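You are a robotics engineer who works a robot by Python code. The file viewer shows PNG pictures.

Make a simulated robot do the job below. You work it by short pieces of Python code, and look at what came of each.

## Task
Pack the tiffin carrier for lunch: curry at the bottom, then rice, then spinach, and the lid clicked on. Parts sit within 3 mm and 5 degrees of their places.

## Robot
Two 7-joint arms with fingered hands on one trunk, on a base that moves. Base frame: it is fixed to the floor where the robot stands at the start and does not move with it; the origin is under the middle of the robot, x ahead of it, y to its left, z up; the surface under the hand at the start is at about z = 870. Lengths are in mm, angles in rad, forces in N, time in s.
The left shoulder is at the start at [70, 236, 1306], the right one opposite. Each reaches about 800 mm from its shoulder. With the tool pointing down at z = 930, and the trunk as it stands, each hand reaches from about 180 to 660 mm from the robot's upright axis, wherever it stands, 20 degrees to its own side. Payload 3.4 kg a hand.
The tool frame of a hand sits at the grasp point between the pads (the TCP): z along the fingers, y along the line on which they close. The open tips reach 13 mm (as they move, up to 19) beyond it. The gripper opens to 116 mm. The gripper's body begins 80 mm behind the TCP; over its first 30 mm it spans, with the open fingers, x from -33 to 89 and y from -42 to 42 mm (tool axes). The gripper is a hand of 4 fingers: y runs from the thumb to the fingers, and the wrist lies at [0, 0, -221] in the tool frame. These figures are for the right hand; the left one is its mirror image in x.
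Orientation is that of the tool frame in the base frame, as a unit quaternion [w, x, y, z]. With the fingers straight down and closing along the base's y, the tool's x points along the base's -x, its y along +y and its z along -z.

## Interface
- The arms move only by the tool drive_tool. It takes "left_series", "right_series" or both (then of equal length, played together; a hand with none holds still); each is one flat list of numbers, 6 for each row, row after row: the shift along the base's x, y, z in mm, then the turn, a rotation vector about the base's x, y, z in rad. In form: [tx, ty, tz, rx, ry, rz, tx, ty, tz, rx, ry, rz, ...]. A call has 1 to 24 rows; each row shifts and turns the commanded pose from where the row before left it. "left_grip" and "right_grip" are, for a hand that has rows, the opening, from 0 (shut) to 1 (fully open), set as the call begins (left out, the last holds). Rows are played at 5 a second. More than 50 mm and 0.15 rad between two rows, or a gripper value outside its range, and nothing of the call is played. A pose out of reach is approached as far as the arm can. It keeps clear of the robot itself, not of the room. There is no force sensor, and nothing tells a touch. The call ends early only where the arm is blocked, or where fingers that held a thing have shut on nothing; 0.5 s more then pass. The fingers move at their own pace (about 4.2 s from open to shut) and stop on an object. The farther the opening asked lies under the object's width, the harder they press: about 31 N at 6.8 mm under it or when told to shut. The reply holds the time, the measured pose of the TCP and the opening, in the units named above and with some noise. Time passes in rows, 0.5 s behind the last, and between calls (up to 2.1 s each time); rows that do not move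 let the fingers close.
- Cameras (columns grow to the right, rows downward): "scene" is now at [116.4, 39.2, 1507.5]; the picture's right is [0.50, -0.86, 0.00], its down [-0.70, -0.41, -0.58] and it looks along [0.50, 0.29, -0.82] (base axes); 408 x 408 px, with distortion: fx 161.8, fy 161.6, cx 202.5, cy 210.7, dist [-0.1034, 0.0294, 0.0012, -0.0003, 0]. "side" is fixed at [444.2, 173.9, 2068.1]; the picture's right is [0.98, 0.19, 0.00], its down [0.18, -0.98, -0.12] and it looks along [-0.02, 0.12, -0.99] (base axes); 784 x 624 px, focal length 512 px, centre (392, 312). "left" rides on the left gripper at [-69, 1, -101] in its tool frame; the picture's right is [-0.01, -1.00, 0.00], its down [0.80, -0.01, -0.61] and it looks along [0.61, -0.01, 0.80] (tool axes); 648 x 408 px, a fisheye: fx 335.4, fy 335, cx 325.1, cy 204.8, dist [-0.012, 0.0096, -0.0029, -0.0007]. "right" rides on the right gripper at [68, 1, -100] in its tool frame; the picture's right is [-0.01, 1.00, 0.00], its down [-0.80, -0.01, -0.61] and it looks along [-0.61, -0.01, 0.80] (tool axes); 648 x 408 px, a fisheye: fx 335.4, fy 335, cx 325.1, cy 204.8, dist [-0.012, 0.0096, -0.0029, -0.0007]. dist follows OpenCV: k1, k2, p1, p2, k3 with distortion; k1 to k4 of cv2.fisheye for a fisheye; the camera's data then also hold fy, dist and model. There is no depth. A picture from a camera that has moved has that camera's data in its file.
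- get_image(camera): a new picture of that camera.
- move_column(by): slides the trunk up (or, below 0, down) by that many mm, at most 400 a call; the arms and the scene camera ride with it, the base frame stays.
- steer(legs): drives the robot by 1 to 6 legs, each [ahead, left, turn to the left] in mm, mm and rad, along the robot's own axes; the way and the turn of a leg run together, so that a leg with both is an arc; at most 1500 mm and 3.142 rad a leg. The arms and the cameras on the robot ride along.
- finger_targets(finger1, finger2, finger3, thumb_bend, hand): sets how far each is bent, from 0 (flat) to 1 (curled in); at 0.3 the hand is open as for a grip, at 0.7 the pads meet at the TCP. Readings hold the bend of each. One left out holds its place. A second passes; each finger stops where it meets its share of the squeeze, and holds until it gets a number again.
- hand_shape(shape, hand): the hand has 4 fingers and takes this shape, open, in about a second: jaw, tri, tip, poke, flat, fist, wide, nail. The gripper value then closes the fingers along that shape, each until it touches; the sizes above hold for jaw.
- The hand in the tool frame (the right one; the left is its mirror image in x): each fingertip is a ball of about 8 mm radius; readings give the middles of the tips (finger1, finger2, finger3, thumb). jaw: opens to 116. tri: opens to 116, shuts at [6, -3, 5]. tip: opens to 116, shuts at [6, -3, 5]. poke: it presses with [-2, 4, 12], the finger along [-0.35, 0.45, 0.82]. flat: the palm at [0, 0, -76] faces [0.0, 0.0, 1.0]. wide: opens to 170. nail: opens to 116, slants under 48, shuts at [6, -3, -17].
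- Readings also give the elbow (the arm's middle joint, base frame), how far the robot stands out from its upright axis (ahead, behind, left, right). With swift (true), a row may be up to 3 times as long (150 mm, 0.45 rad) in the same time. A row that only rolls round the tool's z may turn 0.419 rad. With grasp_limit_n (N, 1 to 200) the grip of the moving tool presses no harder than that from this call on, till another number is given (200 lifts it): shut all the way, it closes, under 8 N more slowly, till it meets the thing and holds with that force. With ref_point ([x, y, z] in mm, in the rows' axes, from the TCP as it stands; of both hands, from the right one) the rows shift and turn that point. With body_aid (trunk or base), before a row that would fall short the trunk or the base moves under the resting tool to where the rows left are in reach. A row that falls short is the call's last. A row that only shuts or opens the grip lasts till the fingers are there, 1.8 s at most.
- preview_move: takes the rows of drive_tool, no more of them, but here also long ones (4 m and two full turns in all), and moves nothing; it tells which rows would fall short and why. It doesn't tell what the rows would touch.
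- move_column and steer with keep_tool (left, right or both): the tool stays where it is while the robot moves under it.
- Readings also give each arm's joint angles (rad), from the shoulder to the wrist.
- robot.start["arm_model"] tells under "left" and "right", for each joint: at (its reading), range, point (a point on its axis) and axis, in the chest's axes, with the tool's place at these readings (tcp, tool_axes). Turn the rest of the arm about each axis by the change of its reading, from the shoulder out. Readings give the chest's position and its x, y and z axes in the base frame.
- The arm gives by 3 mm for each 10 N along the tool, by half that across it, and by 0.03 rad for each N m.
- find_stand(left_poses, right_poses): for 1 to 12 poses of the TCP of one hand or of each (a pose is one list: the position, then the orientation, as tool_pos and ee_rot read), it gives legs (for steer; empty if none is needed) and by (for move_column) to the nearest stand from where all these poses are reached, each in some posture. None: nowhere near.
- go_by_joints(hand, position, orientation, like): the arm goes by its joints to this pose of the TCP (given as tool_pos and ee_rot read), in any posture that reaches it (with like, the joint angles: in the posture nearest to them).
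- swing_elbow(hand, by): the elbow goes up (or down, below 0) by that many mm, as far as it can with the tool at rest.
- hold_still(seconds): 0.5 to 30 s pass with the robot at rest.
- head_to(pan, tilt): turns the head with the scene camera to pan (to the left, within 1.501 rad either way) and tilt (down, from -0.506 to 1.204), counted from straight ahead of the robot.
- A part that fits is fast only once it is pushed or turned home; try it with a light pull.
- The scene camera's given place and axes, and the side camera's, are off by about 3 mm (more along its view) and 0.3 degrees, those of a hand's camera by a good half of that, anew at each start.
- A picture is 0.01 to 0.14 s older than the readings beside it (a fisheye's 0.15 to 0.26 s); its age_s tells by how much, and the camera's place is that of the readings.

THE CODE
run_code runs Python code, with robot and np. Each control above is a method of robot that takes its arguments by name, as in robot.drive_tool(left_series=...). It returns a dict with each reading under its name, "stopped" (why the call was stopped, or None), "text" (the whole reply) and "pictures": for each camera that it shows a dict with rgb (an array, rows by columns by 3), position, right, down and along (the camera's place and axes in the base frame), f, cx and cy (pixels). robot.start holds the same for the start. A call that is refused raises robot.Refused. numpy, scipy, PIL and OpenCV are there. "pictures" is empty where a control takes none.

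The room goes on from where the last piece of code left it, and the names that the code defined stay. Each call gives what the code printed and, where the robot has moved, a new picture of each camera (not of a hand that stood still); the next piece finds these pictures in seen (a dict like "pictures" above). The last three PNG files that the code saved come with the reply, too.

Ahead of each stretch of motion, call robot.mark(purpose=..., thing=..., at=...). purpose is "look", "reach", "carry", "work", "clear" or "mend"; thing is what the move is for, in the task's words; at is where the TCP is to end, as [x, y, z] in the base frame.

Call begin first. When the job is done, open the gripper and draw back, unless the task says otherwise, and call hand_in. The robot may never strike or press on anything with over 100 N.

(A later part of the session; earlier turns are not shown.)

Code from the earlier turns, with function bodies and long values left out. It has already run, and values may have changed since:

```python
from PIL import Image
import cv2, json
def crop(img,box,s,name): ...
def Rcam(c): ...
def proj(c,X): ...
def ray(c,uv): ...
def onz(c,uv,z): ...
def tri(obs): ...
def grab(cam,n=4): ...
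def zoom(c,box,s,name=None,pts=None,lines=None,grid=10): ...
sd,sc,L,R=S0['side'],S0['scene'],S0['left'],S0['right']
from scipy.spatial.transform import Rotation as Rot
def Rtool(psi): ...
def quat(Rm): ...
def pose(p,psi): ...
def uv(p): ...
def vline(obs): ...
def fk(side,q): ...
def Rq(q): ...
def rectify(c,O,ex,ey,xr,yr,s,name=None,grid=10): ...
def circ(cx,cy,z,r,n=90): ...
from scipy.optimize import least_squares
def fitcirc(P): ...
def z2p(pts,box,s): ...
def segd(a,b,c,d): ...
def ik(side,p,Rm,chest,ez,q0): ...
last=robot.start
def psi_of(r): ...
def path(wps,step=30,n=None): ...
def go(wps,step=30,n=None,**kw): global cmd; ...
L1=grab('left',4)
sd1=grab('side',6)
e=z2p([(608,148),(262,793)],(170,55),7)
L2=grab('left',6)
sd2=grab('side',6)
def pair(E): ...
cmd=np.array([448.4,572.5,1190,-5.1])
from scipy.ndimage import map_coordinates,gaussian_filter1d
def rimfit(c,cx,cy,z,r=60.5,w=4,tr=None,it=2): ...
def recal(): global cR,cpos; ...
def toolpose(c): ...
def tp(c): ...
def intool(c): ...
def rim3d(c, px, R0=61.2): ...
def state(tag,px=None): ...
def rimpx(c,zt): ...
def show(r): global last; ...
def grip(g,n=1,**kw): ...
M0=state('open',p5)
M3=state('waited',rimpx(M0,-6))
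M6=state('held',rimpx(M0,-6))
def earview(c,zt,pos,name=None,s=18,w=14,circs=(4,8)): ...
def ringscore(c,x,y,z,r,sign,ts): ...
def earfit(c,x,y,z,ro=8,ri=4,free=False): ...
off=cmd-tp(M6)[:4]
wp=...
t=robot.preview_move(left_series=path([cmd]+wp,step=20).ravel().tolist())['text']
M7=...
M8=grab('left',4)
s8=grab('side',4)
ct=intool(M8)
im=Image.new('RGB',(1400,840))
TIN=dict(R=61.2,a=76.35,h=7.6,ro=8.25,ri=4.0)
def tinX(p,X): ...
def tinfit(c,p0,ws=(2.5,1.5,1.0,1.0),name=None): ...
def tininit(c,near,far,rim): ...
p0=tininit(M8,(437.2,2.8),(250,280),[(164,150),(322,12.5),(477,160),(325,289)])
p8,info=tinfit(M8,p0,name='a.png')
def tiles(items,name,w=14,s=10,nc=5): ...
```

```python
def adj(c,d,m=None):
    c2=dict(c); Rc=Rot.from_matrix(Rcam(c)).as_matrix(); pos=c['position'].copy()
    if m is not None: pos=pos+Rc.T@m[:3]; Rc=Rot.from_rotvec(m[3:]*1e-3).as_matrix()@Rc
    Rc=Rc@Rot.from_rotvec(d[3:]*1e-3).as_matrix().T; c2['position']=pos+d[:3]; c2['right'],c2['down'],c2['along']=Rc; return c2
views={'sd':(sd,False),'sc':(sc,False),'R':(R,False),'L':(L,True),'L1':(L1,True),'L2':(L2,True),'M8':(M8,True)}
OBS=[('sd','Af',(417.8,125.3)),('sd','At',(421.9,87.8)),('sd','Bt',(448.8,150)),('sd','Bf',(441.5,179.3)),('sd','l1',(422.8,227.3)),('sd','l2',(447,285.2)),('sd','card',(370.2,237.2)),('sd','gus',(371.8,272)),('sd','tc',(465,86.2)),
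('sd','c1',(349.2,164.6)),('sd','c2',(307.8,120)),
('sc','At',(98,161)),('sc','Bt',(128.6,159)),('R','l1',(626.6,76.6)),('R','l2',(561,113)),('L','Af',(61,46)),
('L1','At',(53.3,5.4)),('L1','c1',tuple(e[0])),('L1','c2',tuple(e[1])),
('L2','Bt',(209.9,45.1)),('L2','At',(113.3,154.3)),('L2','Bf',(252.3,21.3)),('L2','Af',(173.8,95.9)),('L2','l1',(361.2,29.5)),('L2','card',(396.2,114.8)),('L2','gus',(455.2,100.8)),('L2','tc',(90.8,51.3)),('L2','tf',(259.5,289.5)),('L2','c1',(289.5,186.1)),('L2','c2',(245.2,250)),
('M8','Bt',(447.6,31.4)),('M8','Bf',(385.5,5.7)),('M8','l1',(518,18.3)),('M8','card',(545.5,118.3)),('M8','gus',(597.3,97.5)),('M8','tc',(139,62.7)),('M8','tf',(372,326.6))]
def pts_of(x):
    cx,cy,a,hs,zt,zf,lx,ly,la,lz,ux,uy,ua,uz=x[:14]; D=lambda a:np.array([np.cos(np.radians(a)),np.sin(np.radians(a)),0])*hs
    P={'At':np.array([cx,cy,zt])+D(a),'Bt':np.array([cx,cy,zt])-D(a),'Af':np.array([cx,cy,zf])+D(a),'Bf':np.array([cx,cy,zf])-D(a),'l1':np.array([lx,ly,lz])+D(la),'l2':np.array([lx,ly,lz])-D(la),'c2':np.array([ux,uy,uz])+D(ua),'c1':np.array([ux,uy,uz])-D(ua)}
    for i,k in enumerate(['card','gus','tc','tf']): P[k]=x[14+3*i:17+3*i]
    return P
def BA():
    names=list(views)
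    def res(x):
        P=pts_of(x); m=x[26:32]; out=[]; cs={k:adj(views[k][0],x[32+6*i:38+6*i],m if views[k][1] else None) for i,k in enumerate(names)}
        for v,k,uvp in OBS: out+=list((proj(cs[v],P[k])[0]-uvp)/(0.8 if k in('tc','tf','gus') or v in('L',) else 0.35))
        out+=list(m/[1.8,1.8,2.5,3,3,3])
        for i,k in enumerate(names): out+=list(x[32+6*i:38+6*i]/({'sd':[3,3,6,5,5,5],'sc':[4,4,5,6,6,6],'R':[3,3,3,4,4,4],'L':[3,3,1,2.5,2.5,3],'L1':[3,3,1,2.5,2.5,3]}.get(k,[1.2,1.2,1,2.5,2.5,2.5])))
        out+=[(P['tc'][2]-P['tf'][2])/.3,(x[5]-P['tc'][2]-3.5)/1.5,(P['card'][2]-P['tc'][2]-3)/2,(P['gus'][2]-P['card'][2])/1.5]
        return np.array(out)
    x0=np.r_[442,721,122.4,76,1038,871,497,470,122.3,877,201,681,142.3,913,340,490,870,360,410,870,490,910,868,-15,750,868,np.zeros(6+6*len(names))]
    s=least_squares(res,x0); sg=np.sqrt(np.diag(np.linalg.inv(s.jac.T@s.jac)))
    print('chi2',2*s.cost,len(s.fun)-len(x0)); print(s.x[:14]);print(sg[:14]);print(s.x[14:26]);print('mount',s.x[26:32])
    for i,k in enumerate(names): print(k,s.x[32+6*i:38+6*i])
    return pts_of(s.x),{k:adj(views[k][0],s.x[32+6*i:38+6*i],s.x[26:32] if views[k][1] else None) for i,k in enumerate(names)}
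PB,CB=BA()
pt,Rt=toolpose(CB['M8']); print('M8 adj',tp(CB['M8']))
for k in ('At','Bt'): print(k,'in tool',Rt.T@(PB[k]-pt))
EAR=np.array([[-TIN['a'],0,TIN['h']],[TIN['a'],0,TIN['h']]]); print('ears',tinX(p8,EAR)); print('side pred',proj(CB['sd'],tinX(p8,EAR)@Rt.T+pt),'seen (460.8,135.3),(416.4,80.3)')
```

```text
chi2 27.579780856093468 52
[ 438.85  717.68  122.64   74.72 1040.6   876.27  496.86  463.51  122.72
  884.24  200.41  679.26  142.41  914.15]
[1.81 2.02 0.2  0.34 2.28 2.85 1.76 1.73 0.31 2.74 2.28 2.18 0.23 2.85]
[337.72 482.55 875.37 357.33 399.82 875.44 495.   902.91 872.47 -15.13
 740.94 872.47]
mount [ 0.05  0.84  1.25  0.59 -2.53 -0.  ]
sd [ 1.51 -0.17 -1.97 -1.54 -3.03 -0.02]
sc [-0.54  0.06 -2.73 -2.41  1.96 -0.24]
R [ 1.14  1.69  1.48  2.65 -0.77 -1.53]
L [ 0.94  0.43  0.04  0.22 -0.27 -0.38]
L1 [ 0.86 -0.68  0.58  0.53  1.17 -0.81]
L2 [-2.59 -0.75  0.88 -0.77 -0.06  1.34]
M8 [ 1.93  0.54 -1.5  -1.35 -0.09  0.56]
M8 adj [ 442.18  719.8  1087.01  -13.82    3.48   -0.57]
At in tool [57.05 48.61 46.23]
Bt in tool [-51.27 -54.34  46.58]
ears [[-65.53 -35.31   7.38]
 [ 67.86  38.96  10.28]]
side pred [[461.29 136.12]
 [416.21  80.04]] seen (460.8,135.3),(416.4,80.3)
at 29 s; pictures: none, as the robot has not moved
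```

```python
TIN=dict(R=60.1,a=75.,h=7.5,ro=8.1,ri=3.97); EAR=np.array([[-75,0,7.5],[75,0,7.5]])
p8,info=tinfit(M8,(0,2,-.6,1.8,-.25,29.1)); print(p8,info)
print('side pred',proj(CB['sd'],tinX(p8,EAR)@Rt.T+pt))
# rods in the frame of the hand camera's readings
p_,R_=toolpose(M8); RB,RA=[R_@(Rt.T@(PB[k]-pt))+p_ for k in ('Bt','At')]; print(RB,RA)
RC=(RA+RB)/2; RANG=np.degrees(np.arctan2(*(RA-RB)[[1,0]])); print(RC,RANG)
RC[:2]=RB[:2]+75*np.array([np.cos(np.radians(RANG)),np.sin(np.radians(RANG))])
def tinworld(c,p):
    t,Rm=toolpose(c); return t+Rm@p[:3],Rm@Rot.from_euler('zyx',p[[5,4,3]],degrees=True).as_matrix()
def need(c,p,rimz,level=1.):
    t,_=toolpose(c); o,Rm=tinworld(c,p)
    Rg=Rot.from_euler('z',RANG,degrees=True).as_matrix()@np.diag([1.,-1,-1]); rv=Rot.from_matrix(Rg@Rm.T).as_rotvec(); rv[:2]*=level
    return np.r_[RC[:2],rimz]-Rot.from_rotvec(rv).apply(o-t)-t,rv
def rel(dp,rv=(0,0,0),n=3,**kw):
    global cmd
    k=np.arange(n)+.5; w=np.minimum(1,(np.minimum(k,n-k)+.3)/2.5); w/=w.sum()
    r=robot.drive_tool(left_series=np.outer(w,np.r_[dp,rv]).ravel().tolist(),**kw); cmd=cmd+np.r_[dp,np.degrees(rv[2])]; show(r); return r
def look(tag,p0,n=3,name='a.png'):
    c=grab('left',n); p,info=tinfit(c,p0,ws=(3,2.5,1.5,1,1),name=name); o,Rm=tinworld(c,p); E=EAR@Rm.T+o
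    print(tag,'t',last['clock'],'tool',tp(c),'cmd',cmd,'w',last['left_width'],last['left_fingertips']); print('  tin in tool',p,info); print('  rim',o,'ears',E.round(1).tolist(),pair(E),'tilt',Rm[:2,2]*1000)
    return c,p
dp,rv=need(M8,p8,RC[2]+2.7+4+15); print(dp,np.degrees(rv))
rel(dp,rv,n=4)
M9,p9=look('aligned',p8); s9=grab('side',6)
zoom(s9,(400,65,480,175),10,'b.png',pts=proj(CB['sd'],[PB['At'],PB['Bt']]))
zoom(M9,(365,0,485,60),10,'c.png',grid=5,pts=proj(M9,[RB-[0,0,z] for z in range(0,166,15)]))
```

```text
[-0.05  2.03 -0.59  1.78 -0.24 29.13] [(77, -0.0, 0.09), (12, 0.08, 0.08), (20, 0.05, 0.06), (19, 0.03, 0.11), (36, -0.1, 0.1)]
side pred [[461.56 135.43]
 [417.2   80.24]]
[ 478.5   654.49 1042.41] [ 398.16  780.49 1042.84]
[ 438.33  717.49 1042.63] 122.52272590430199
[ -4.49  -3.46 -25.38] [  1.62  -0.21 -14.41]
aligned t 30.4 tool [ 439.21  715.75 1063.55  -28.31   10.58   25.59] cmd [ 439.55  717.12 1063.8   -28.24] w 112.1 [[-18.8, 62.1, 5.2], [18.9, 61.5, 5.5], [18.8, -61.3, 5.6], [-20.2, -60.4, 6.0]]
  tin in tool [-0.05  1.98 -0.4   1.83 -0.1  29.15] [(75, -0.0, 0.1), (13, 0.0, 0.04), (20, 0.05, 0.05), (19, 0.04, 0.07), (36, -0.1, 0.1)]
  rim [ 440.19  717.46 1064.01] ears [[480.5, 654.2, 1056.6], [399.8, 780.7, 1056.4]] (array([ 440.2,  717.4, 1056.5]), 150.0, 122.53) tilt [-3.04 -3.36]
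at 30 s; pictures: scene, left, side, a.png, b.png, c.png
```

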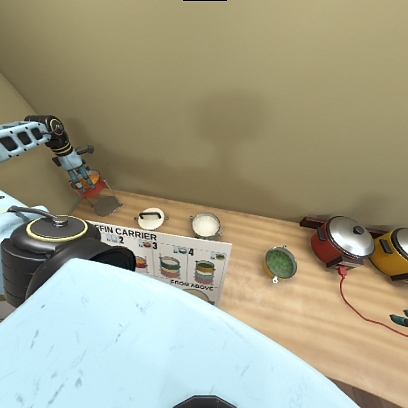

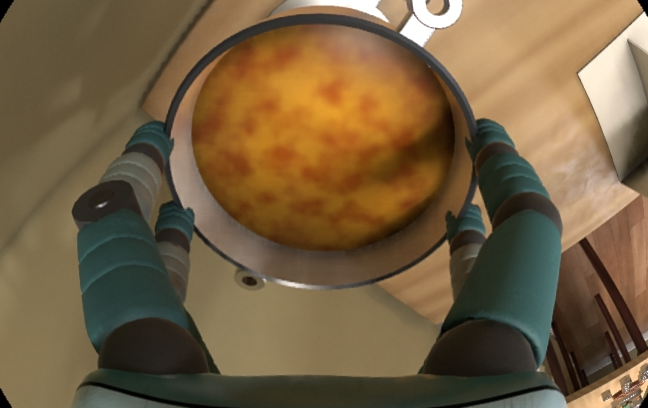

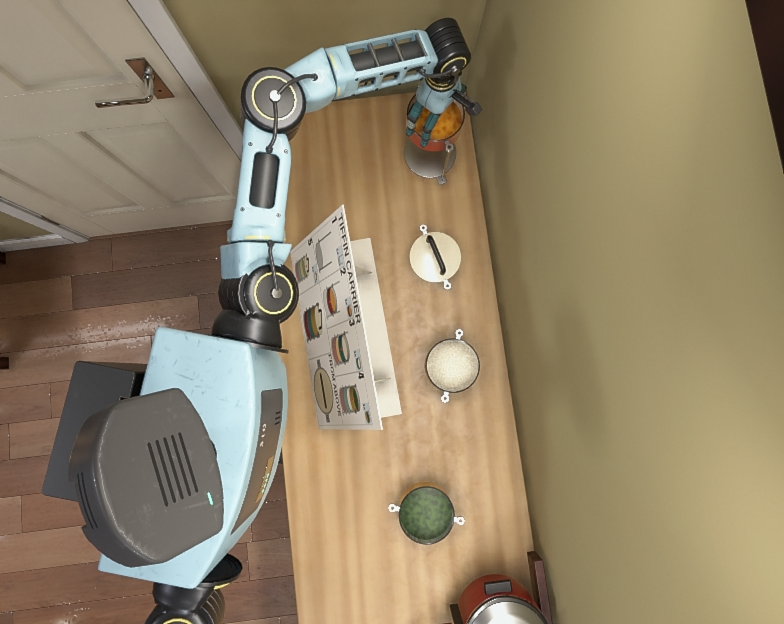

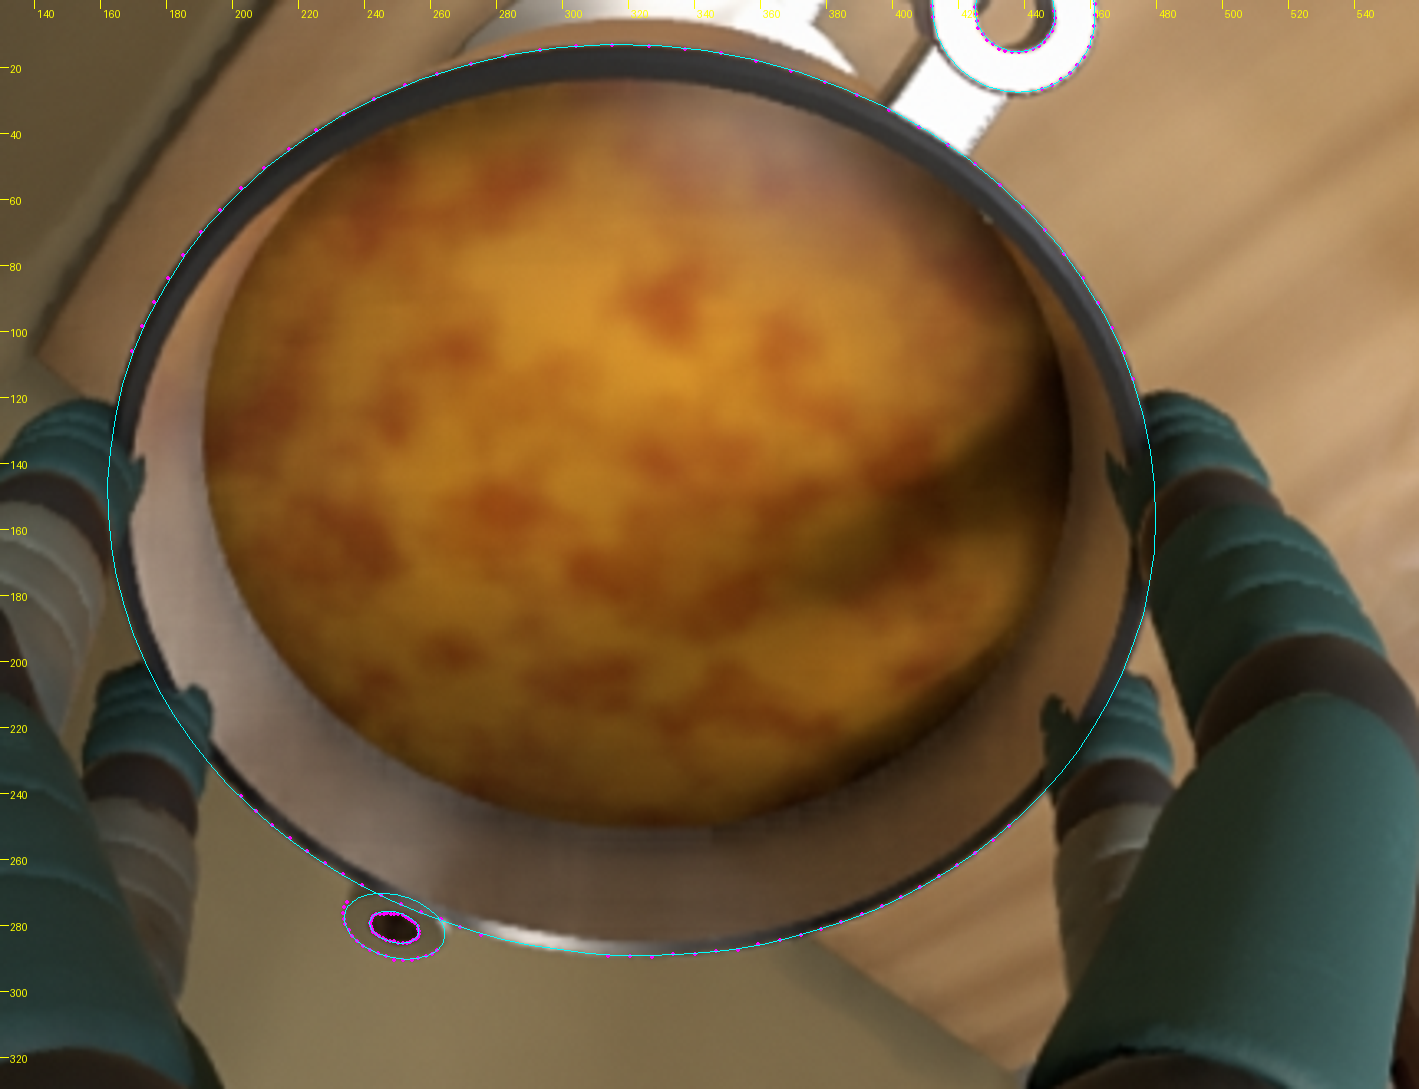

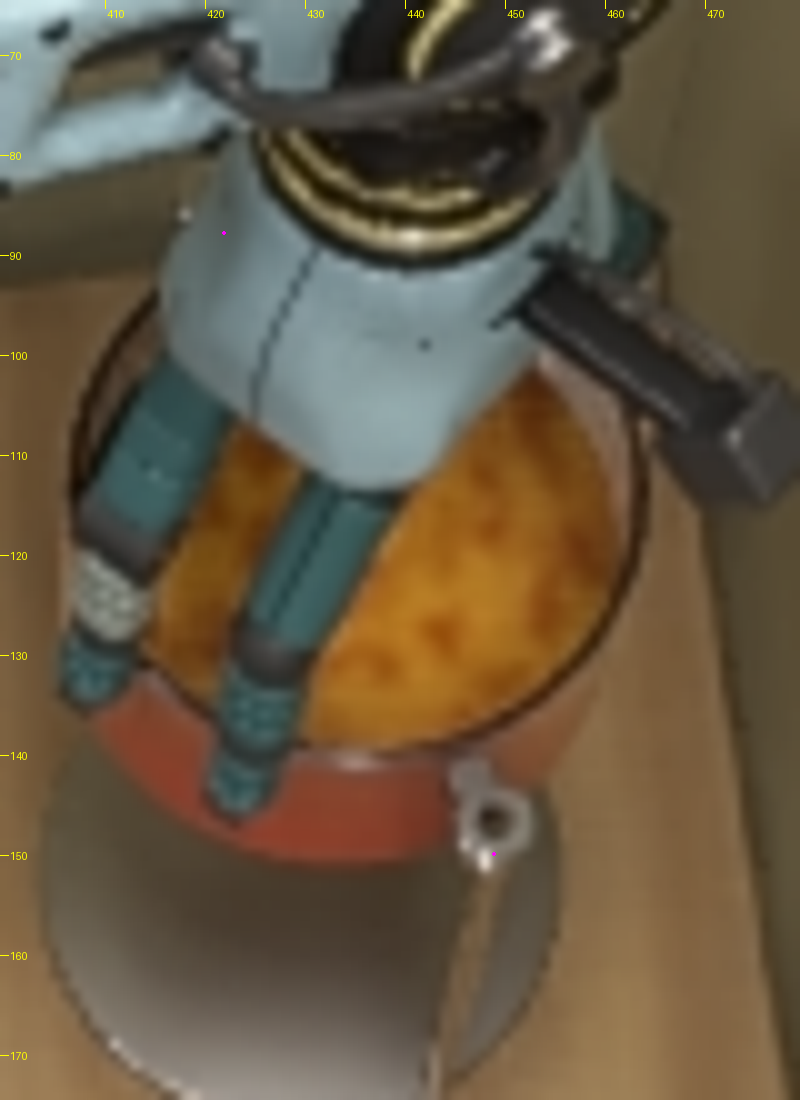

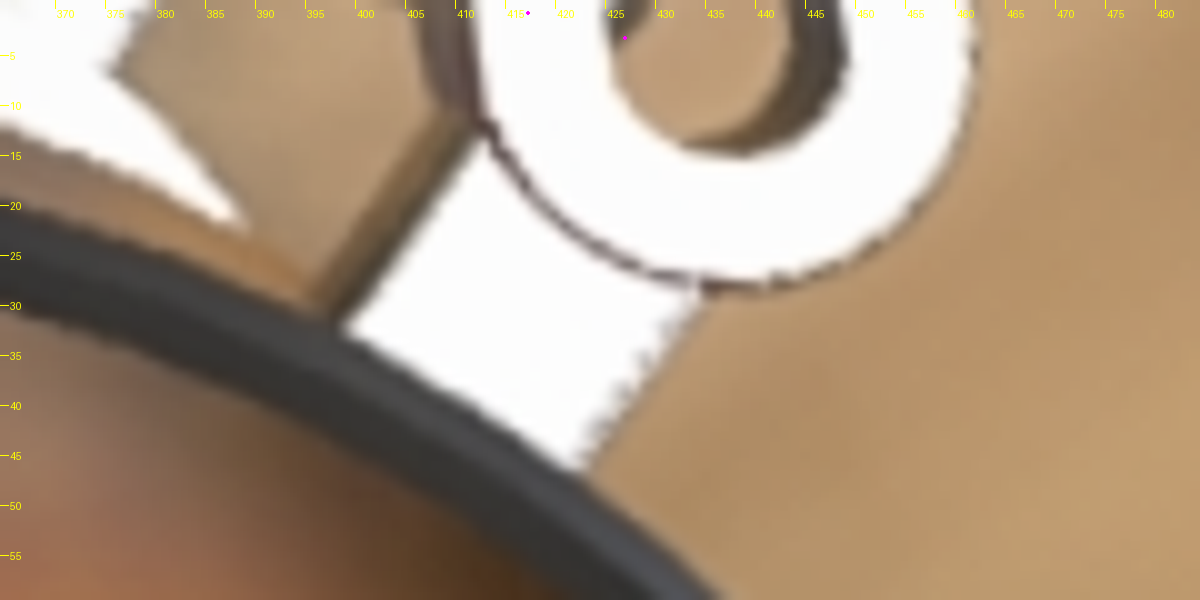

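```python
o,Rm=tinworld(M9,p9); Eb=o+Rm@EAR[0]
for gap in (10,14,18,22):
    a=onz(M9,(422.5,-2.3),Eb[2]-gap)[0]-Eb
    b=onz(CB['sd'],(448.8,150),1040.6)[0]-onz(CB['sd'],(448.9,146.2),1040.6+gap)[0]
    print(gap,'rod-ear hand',a,'side',b)
s9=grab('side',12); M9b=grab('left',6)
im=Image.new('RGB',(1440,720))
for i,c in enumerate([sd1,s8,s9]): im.paste(zoom(c,(437,136,461,172),20,grid=5),(i*480,0))
im.save('a.png')
zoom(M9b,(400,0,465,30),20,'b.png',grid=5,lines=[[(422.5+7.3*np.cos(t),-2.3+7.3*np.sin(t)) for t in np.linspace(0,6.3,40)]]+[proj(intool(M9),tinX(p9,circ(-75,0,z,r))) for z in (13.5,) for r in (3.97,8.1)])
tiles([(M9b,(140,108)),(M9b,(577,73)),(M9b,(627,40)),(M9b,(375.5,7)),(M9b,(620,181))],'c.png')
```

```text
10 rod-ear hand [  1.09   1.85 -10.  ] side [  1.55  -3.51 -10.  ]
14 rod-ear hand [  0.53   1.   -14.  ] side [  1.68  -1.6  -14.  ]
18 rod-ear hand [ -0.03   0.15 -18.  ] side [  1.8    0.31 -18.  ]
22 rod-ear hand [ -0.59  -0.7  -22.  ] side [  1.93   2.21 -22.  ]
at 30 s; pictures: a.png, b.png, c.png
```

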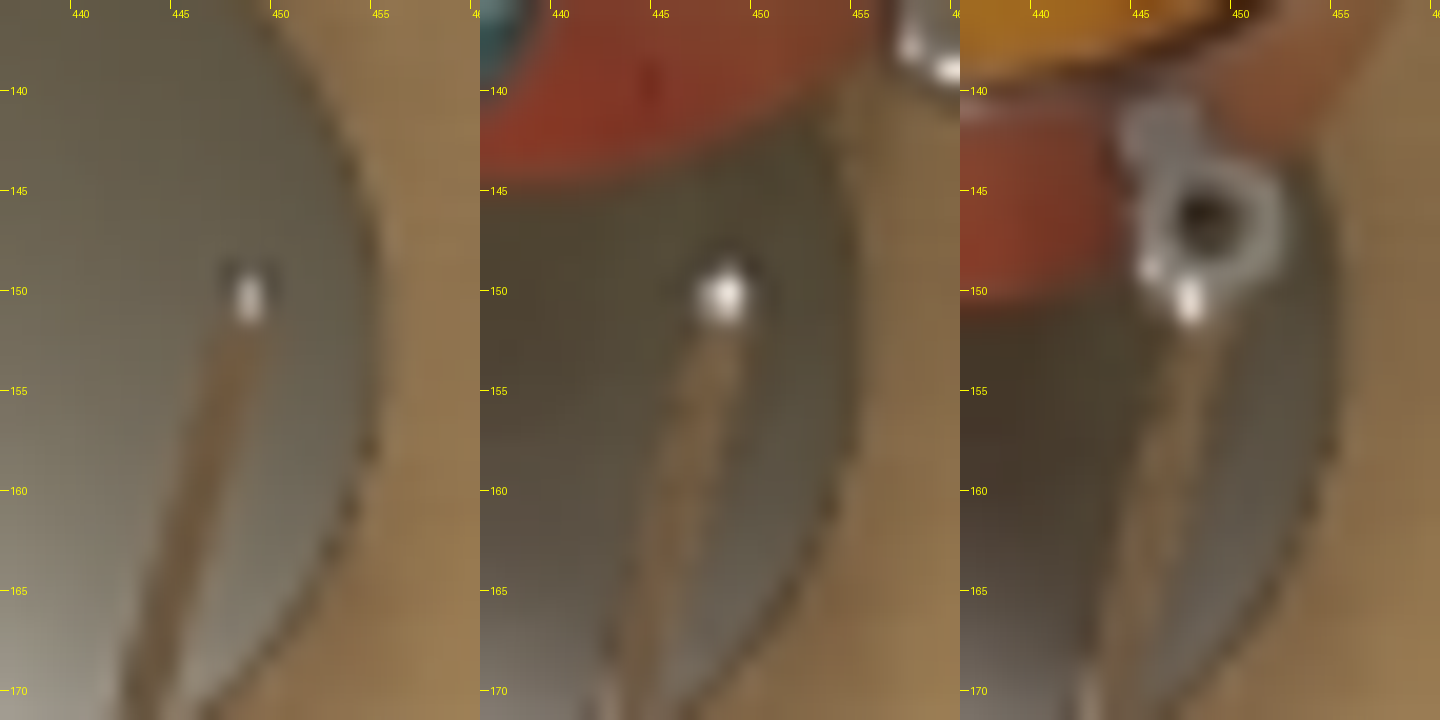

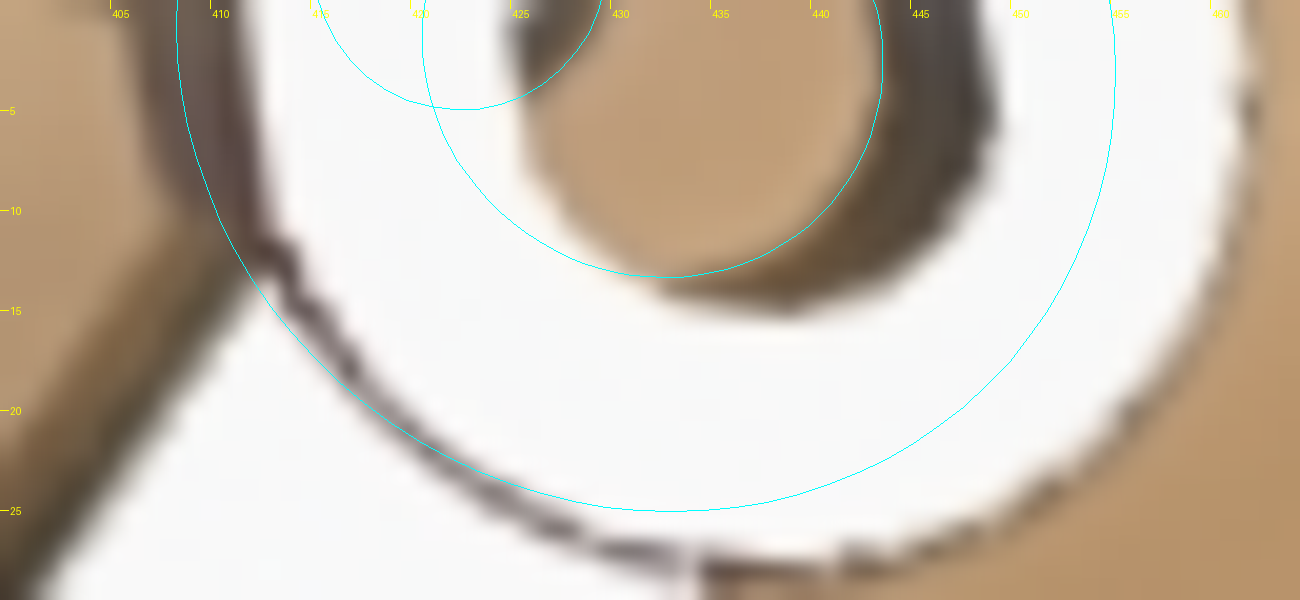

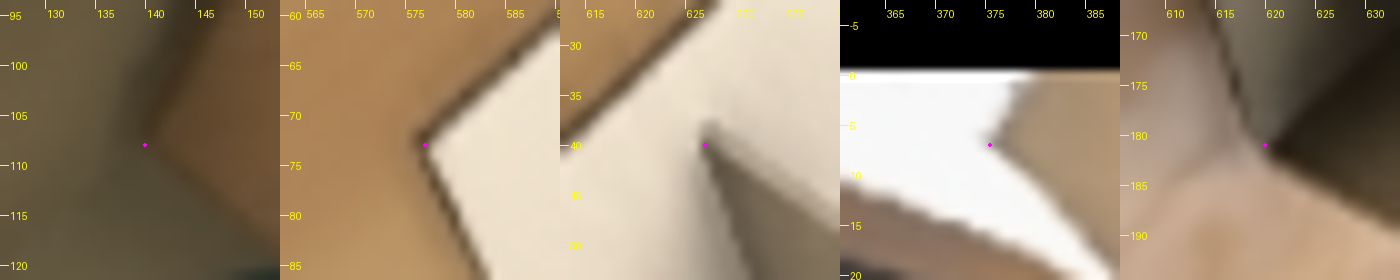

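```python
views['M9']=(M9b,True)
OBS+=[('M9','tc',(139.8,107)),('M9','card',(576.8,72.5)),('M9','gus',(626.7,38.3)),('M9','Bt',(422.5,-2.3))]
PB,CB=BA()
pt,Rt=toolpose(CB['M9']); print('M9 adj',tp(CB['M9']))
E=tinX(p9,EAR)@Rt.T+pt; print('B',PB['Bt']-E[0],'A',PB['At']-E[1],pair(E),proj(CB['sd'],E))
```

```text
chi2 30.503296932258106 60
[ 439.28  717.65  122.61   74.71 1040.87  876.59  497.1   463.52  122.69
  884.47  200.88  679.41  142.38  914.42]
[1.68 1.82 0.2  0.32 2.23 2.75 1.65 1.62 0.31 2.64 2.19 2.03 0.23 2.78]
[337.92 482.7  875.58 357.25 400.01 875.64 495.77 902.91 872.78 -14.52
 741.26 872.78]
mount [ 0.22  0.66  1.04  0.35 -2.57  0.32]
sd [ 1.51 -0.14 -1.95 -1.48 -3.06 -0.72]
sc [-0.4   0.06 -2.61 -2.29  1.76 -0.49]
R [ 1.29  1.74  1.56  2.8  -0.85 -1.72]
L [ 1.06  0.59  0.05  0.31 -0.3  -0.43]
L1 [ 1.01 -0.46  0.63  0.69  1.42 -1.3 ]
L2 [-2.56 -0.63  0.98 -0.73  0.18  0.41]
M8 [ 2.1   0.64 -1.37 -1.26  0.14 -0.57]
M9 [-0.28 -0.29 -0.31 -0.56 -0.77  2.61]
M9 adj [ 437.6   715.35 1062.79  -28.06    9.92   23.63]
B [  0.38   0.75 -15.07] A [  1.08   0.51 -14.69] (array([ 438.5,  717. , 1055.7]), 150.0, 122.79) [[449.53 147.05]
 [421.78  84.04]]
at 30 s; pictures: none, as the robot has not moved
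```

```python
rel((0.7,0.3,-14),n=3)
M10,p10=look('thread',p9)
def ears(c,p,name='b.png'):
    m=proj(intool(c),tinX(p,EAR)); im=Image.new('RGB',(1400,700))
    u,v=m[0].astype(int); im.paste(zoom(c,(u-50,max(0,v-40),u+37,max(0,v-40)+87),8),(0,0))
    u,v=m[1].astype(int); b=zoom(c,(u-25,v-25,u+25,v+25),14); im.paste(b,(700,0)); im.save(name)
ears(M10,p10)
```

```text
thread t 31.7 tool [ 438.43  716.53 1050.09  -28.21   10.32   26.43] cmd [ 440.25  717.42 1049.8   -28.24] w 112.1 [[-18.8, 62.1, 5.2], [18.9, 61.5, 5.5], [18.8, -61.3, 5.6], [-20.2, -60.4, 6.0]]
  tin in tool [-0.06  2.01 -0.49  1.79 -0.17 29.19] [(74, -0.0, 0.1), (13, 0.0, 0.0), (20, 0.05, 0.05), (19, 0.03, 0.07), (36, -0.05, 0.12)]
  rim [ 439.43  718.26 1050.64] ears [[479.8, 655.1, 1043.2], [399.0, 781.4, 1043.1]] (array([ 439.4,  718.2, 1043.1]), 150.0, 122.6) tilt [-1.92 -2.5 ]
at 32 s; pictures: scene, left, side, a.png, b.png
```

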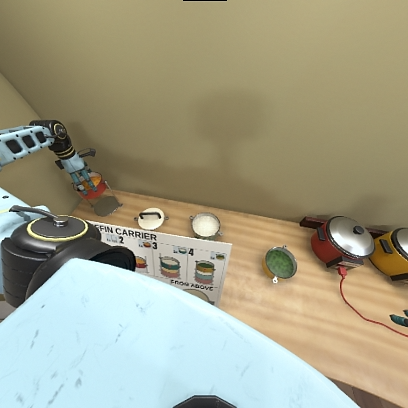

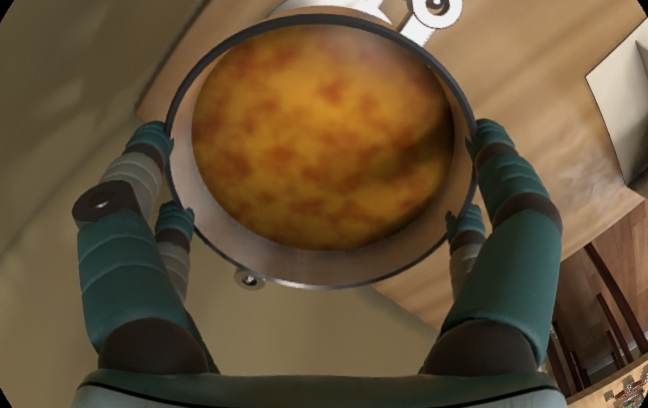

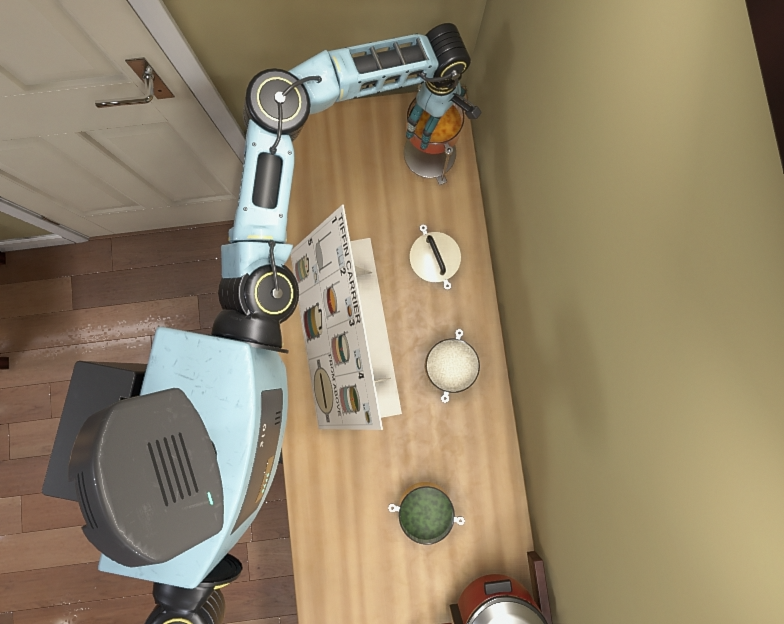

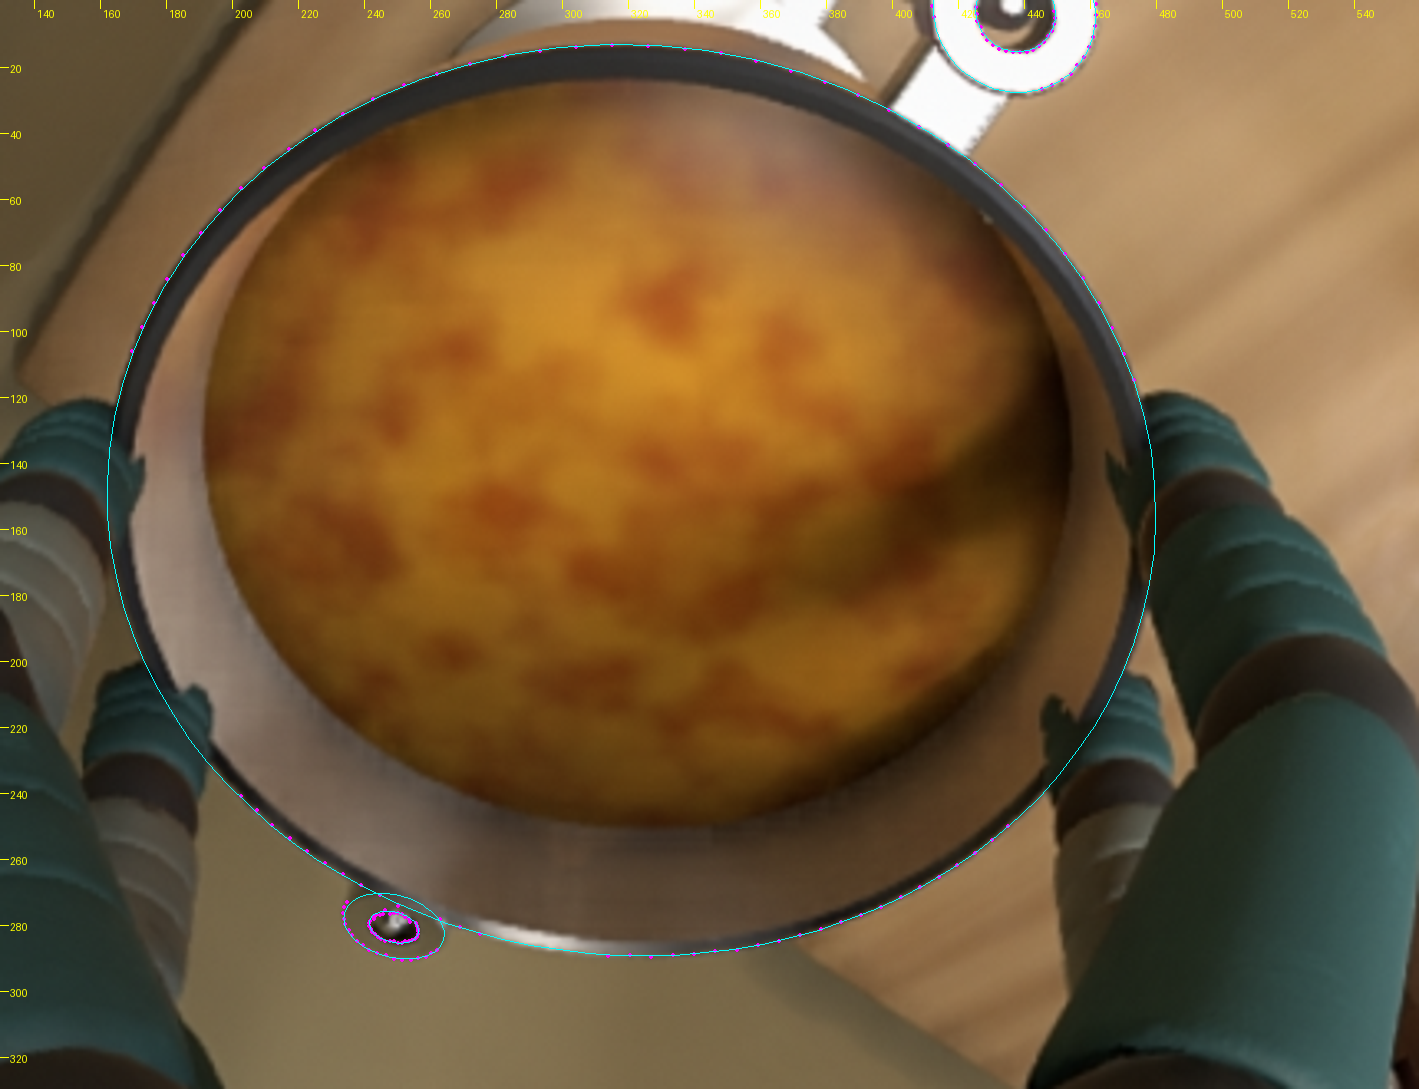

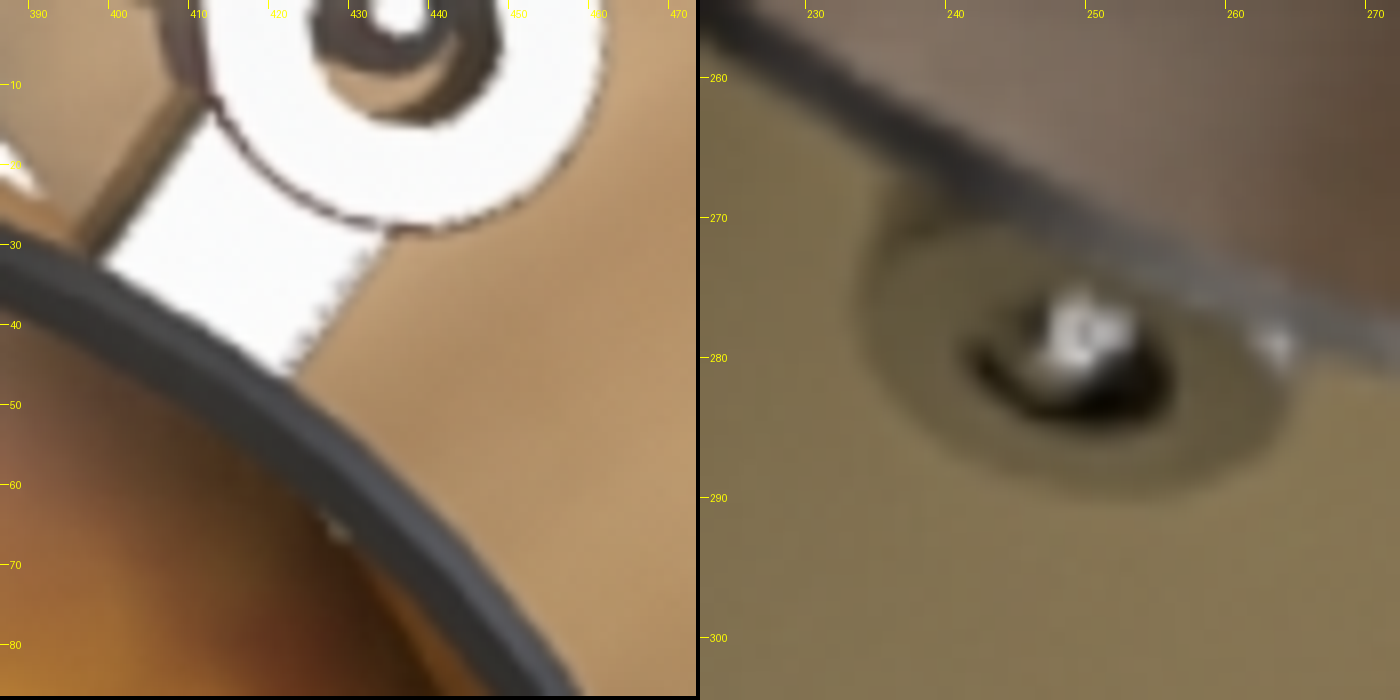

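```python
print(robot.preview_move(left_series=[0.5,-.3,-124.5,0,0,0])['text'])
rel((0.5,-0.3,-124.5),n=11)
M11,p11=look('down',p10); ears(M11,p11); print(last['left_elbow'],last['left_joint angles'])
```

```text
every row is in reach
left fingertips at the last pose, as now bent (base frame): [[486.0, 763.0, 922.0], [452.0, 780.0, 921.0], [393.0, 672.0, 918.0], [428.0, 654.0, 917.0]]
down t 34.5 tool [439.32 717.04 928.91 -28.37   9.34  33.69] cmd [440.75 717.12 925.3  -28.24] w 112.1 [[-18.8, 62.1, 5.2], [18.9, 61.5, 5.5], [18.8, -61.3, 5.6], [-20.2, -60.4, 6.0]]
  tin in tool [-0.05  2.03 -0.81  1.53 -0.33 29.12] [(77, 0.0, 0.08), (10, 0.01, 0.05), (18, 0.11, 0.11), (18, -0.04, 0.11), (36, -0.08, 0.28)]
  rim [440.33 718.77 929.8 ] ears [[480.6, 655.6, 921.9], [400.0, 782.1, 922.7]] (array([440.3, 718.8, 922.3]), 150.0, 122.51) tilt [1.76 7.5 ]
[241.0, 528.5, 1299.2] [0.74, 1.623, -1.401, 1.086, -1.211, 0.991, -2.693]
at 35 s; pictures: scene, left, side, a.png, b.png
```

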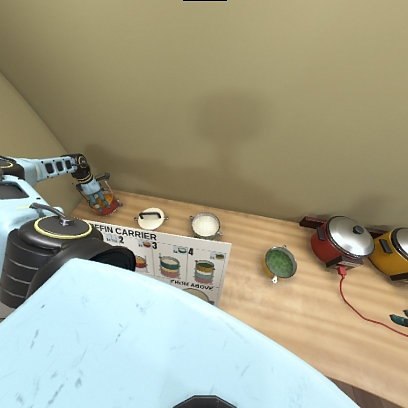

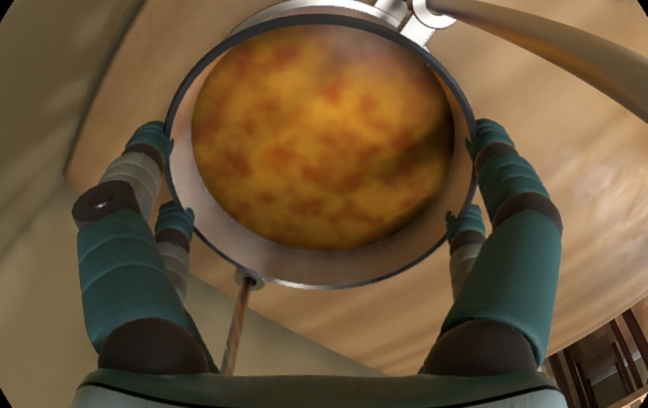

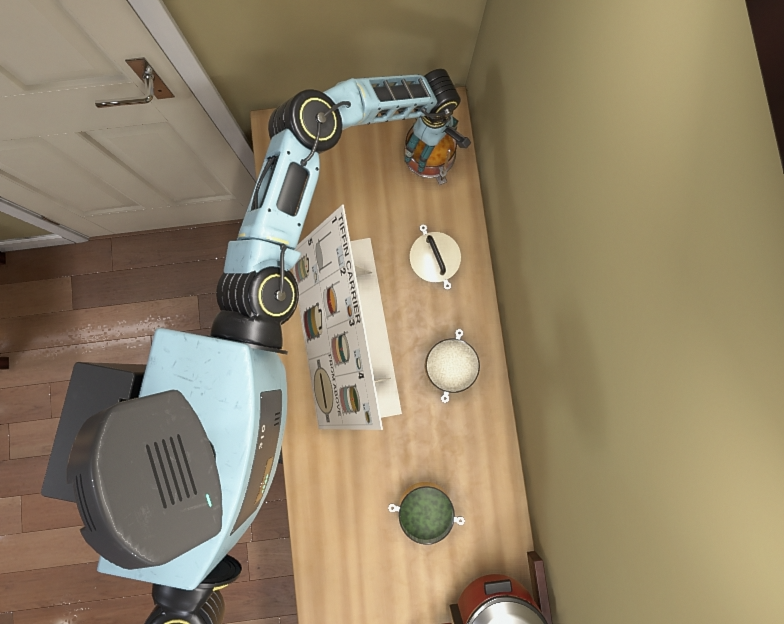

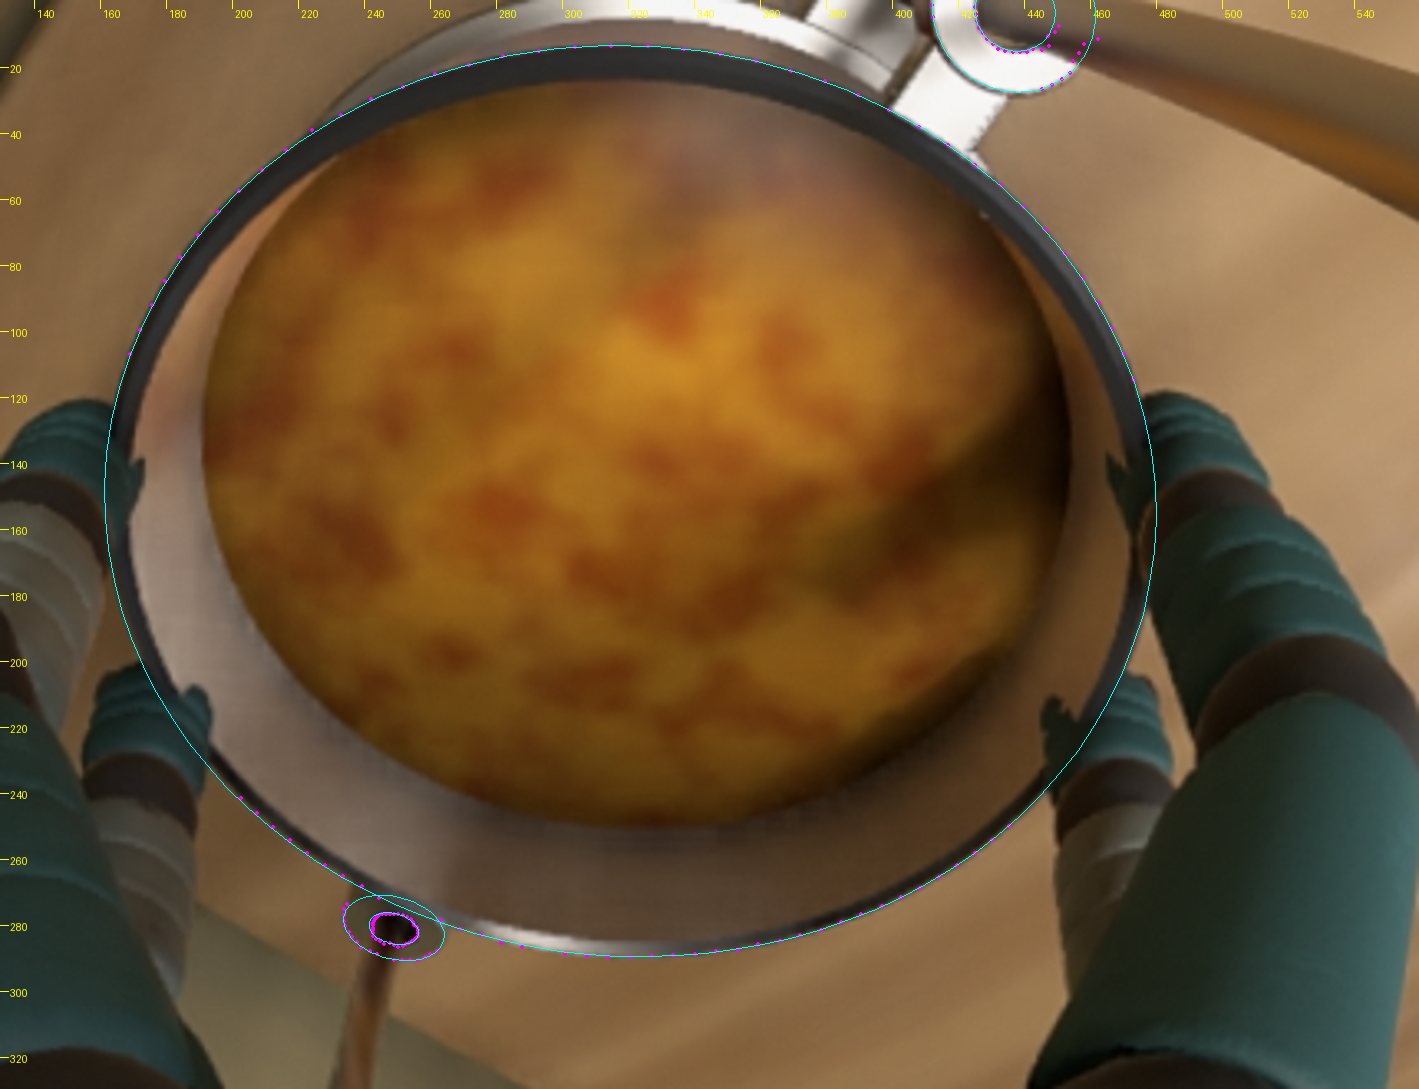

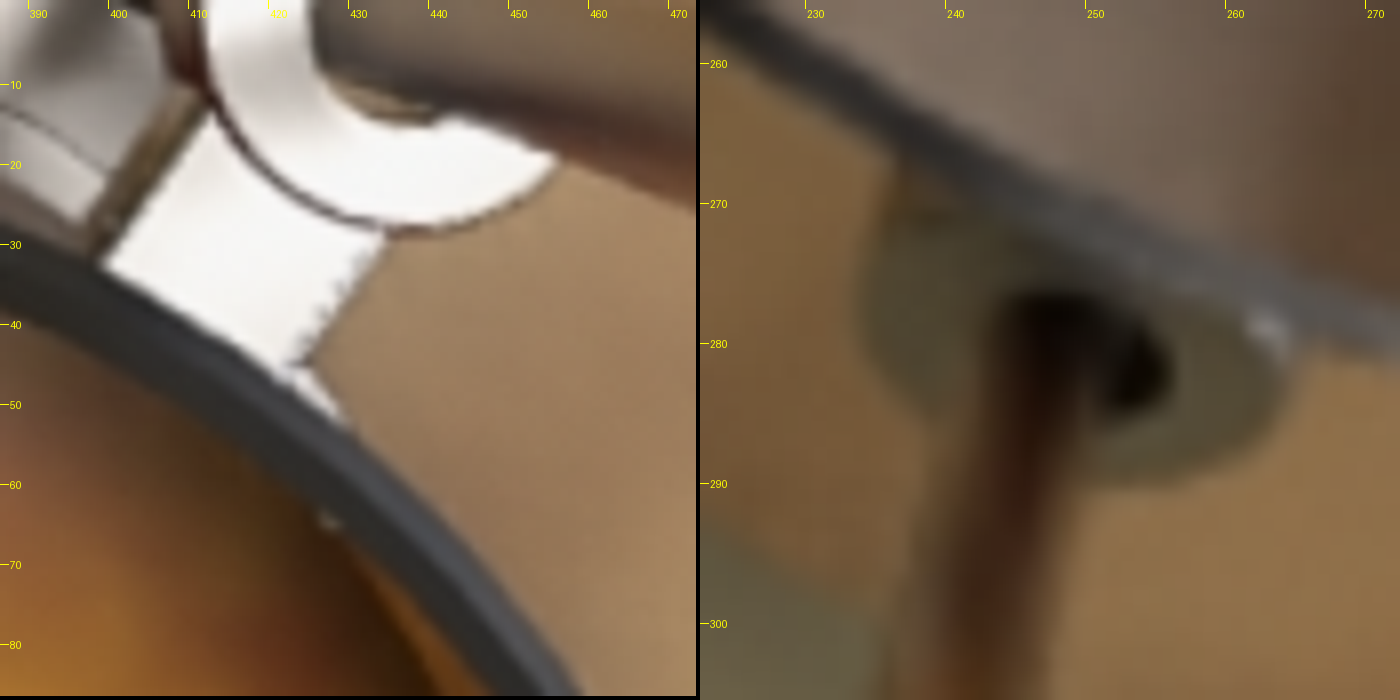

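```python
csd=CB['sd']
print('rice',pair(onz(csd,[(444.6,397.9),(459,332.4)],914.4)))
tiles([(sd2,(393,508)),(sd2,(460,520))],'c.png')
print('spin',pair(onz(csd,[(393,508),(460,520)],914.4)))
tilt=rv.copy(); tilt[2]=0
robot.mark(purpose='clear',thing='curry tin',at=[440,717,1070])
grip(0.82); M12,p12=look('open',p11,name=None)
rc,_,ra=pair(onz(csd,[(444.6,397.9),(459,332.4)],914.4))
def go2(wps,step=30,n=None,rot=None,rng=None,pre=True,**kw):
    global cmd
    rows=path([cmd]+list(wps),step,n)
    if rot is not None: rows[rng[0]:rng[1],3:]+=np.array(rot)/(rng[1]-rng[0])
    t=robot.preview_move(left_series=rows.ravel().tolist())['text']
    if not t.startswith('every'): print(t); raise Exception('not in reach')
    r=robot.drive_tool(left_series=rows.ravel().tolist(),**kw); cmd=np.array(wps[-1],float); show(r); print('elbow',r['left_elbow'],r['left_joint angles'],r['chest position']); return r
lev=-(Rot.from_rotvec(rv)*Rot.from_rotvec([0,0,-rv[2]])).as_rotvec(); print(np.degrees(lev))
go2([cmd+[0,0,150,0]],n=7,rot=lev,rng=(2,7))
M13=grab('left',3); print(tp(M13),cmd); s13=grab('side',3)
robot.mark(purpose='reach',thing='rice tin',at=[float(rc[0]),float(rc[1]),918])
go2([(495,520,1082,-36),(565,260,1035,-51),(rc[0]+2,rc[1]+1,962,ra+38-180)],step=32)
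N1=grab('left',3); print(tp(N1),cmd)
Image.fromarray(M13['rgb']).save('a.png')
```

```text
rice (array([577. , 218.3, 914.4]), 150.0, 87.45)
spin (array([ 578. , -108.2,  914.4]), 147.0, 0.86)
open t 36.4 tool [438.41 718.3  924.42 -28.45   7.76  25.62] cmd [440.75 717.12 925.3  -28.24] w 139.3 [[-18.9, 77.7, -3.2], [19.5, 78.1, -2.0], [18.5, -77.9, -2.5], [-18.0, -77.2, -2.9]]
  tin in tool [-0.28  1.65 -3.43  1.29 -0.11 29.18] [(79, -0.0, 0.1), (10, 0.0, 0.04), (19, 0.05, 0.1), (19, 0.03, 0.14), (36, -0.12, 0.4)]
  rim [439.41 719.53 927.9 ] ears [[479.6, 656.2, 920.0], [399.3, 782.9, 920.8]] (array([439.4, 719.6, 920.4]), 150.0, 122.37) tilt [-1.28  4.94]
[-1.58  0.41  0.  ]
elbow [202.3, 523.8, 1336.3] [0.923, 1.812, -1.166, 1.21, -1.354, 1.408, -2.653] [158.6, 18.9, 1306.8]
[ 437.69  718.3  1075.14  -28.38    0.12    3.65] [ 440.75  717.12 1075.3   -28.24]
elbow [378.5, 454.3, 1196.8] [0.901, 0.916, -1.187, 1.957, -2.0, 1.56, -1.555] [159.5, 17.8, 1306.6]
[577.76 219.48 962.33 -54.47  -1.04   4.72] [579.   219.3  962.   -54.55]
at 44 s; pictures: scene, left, side, c.png, a.png
```

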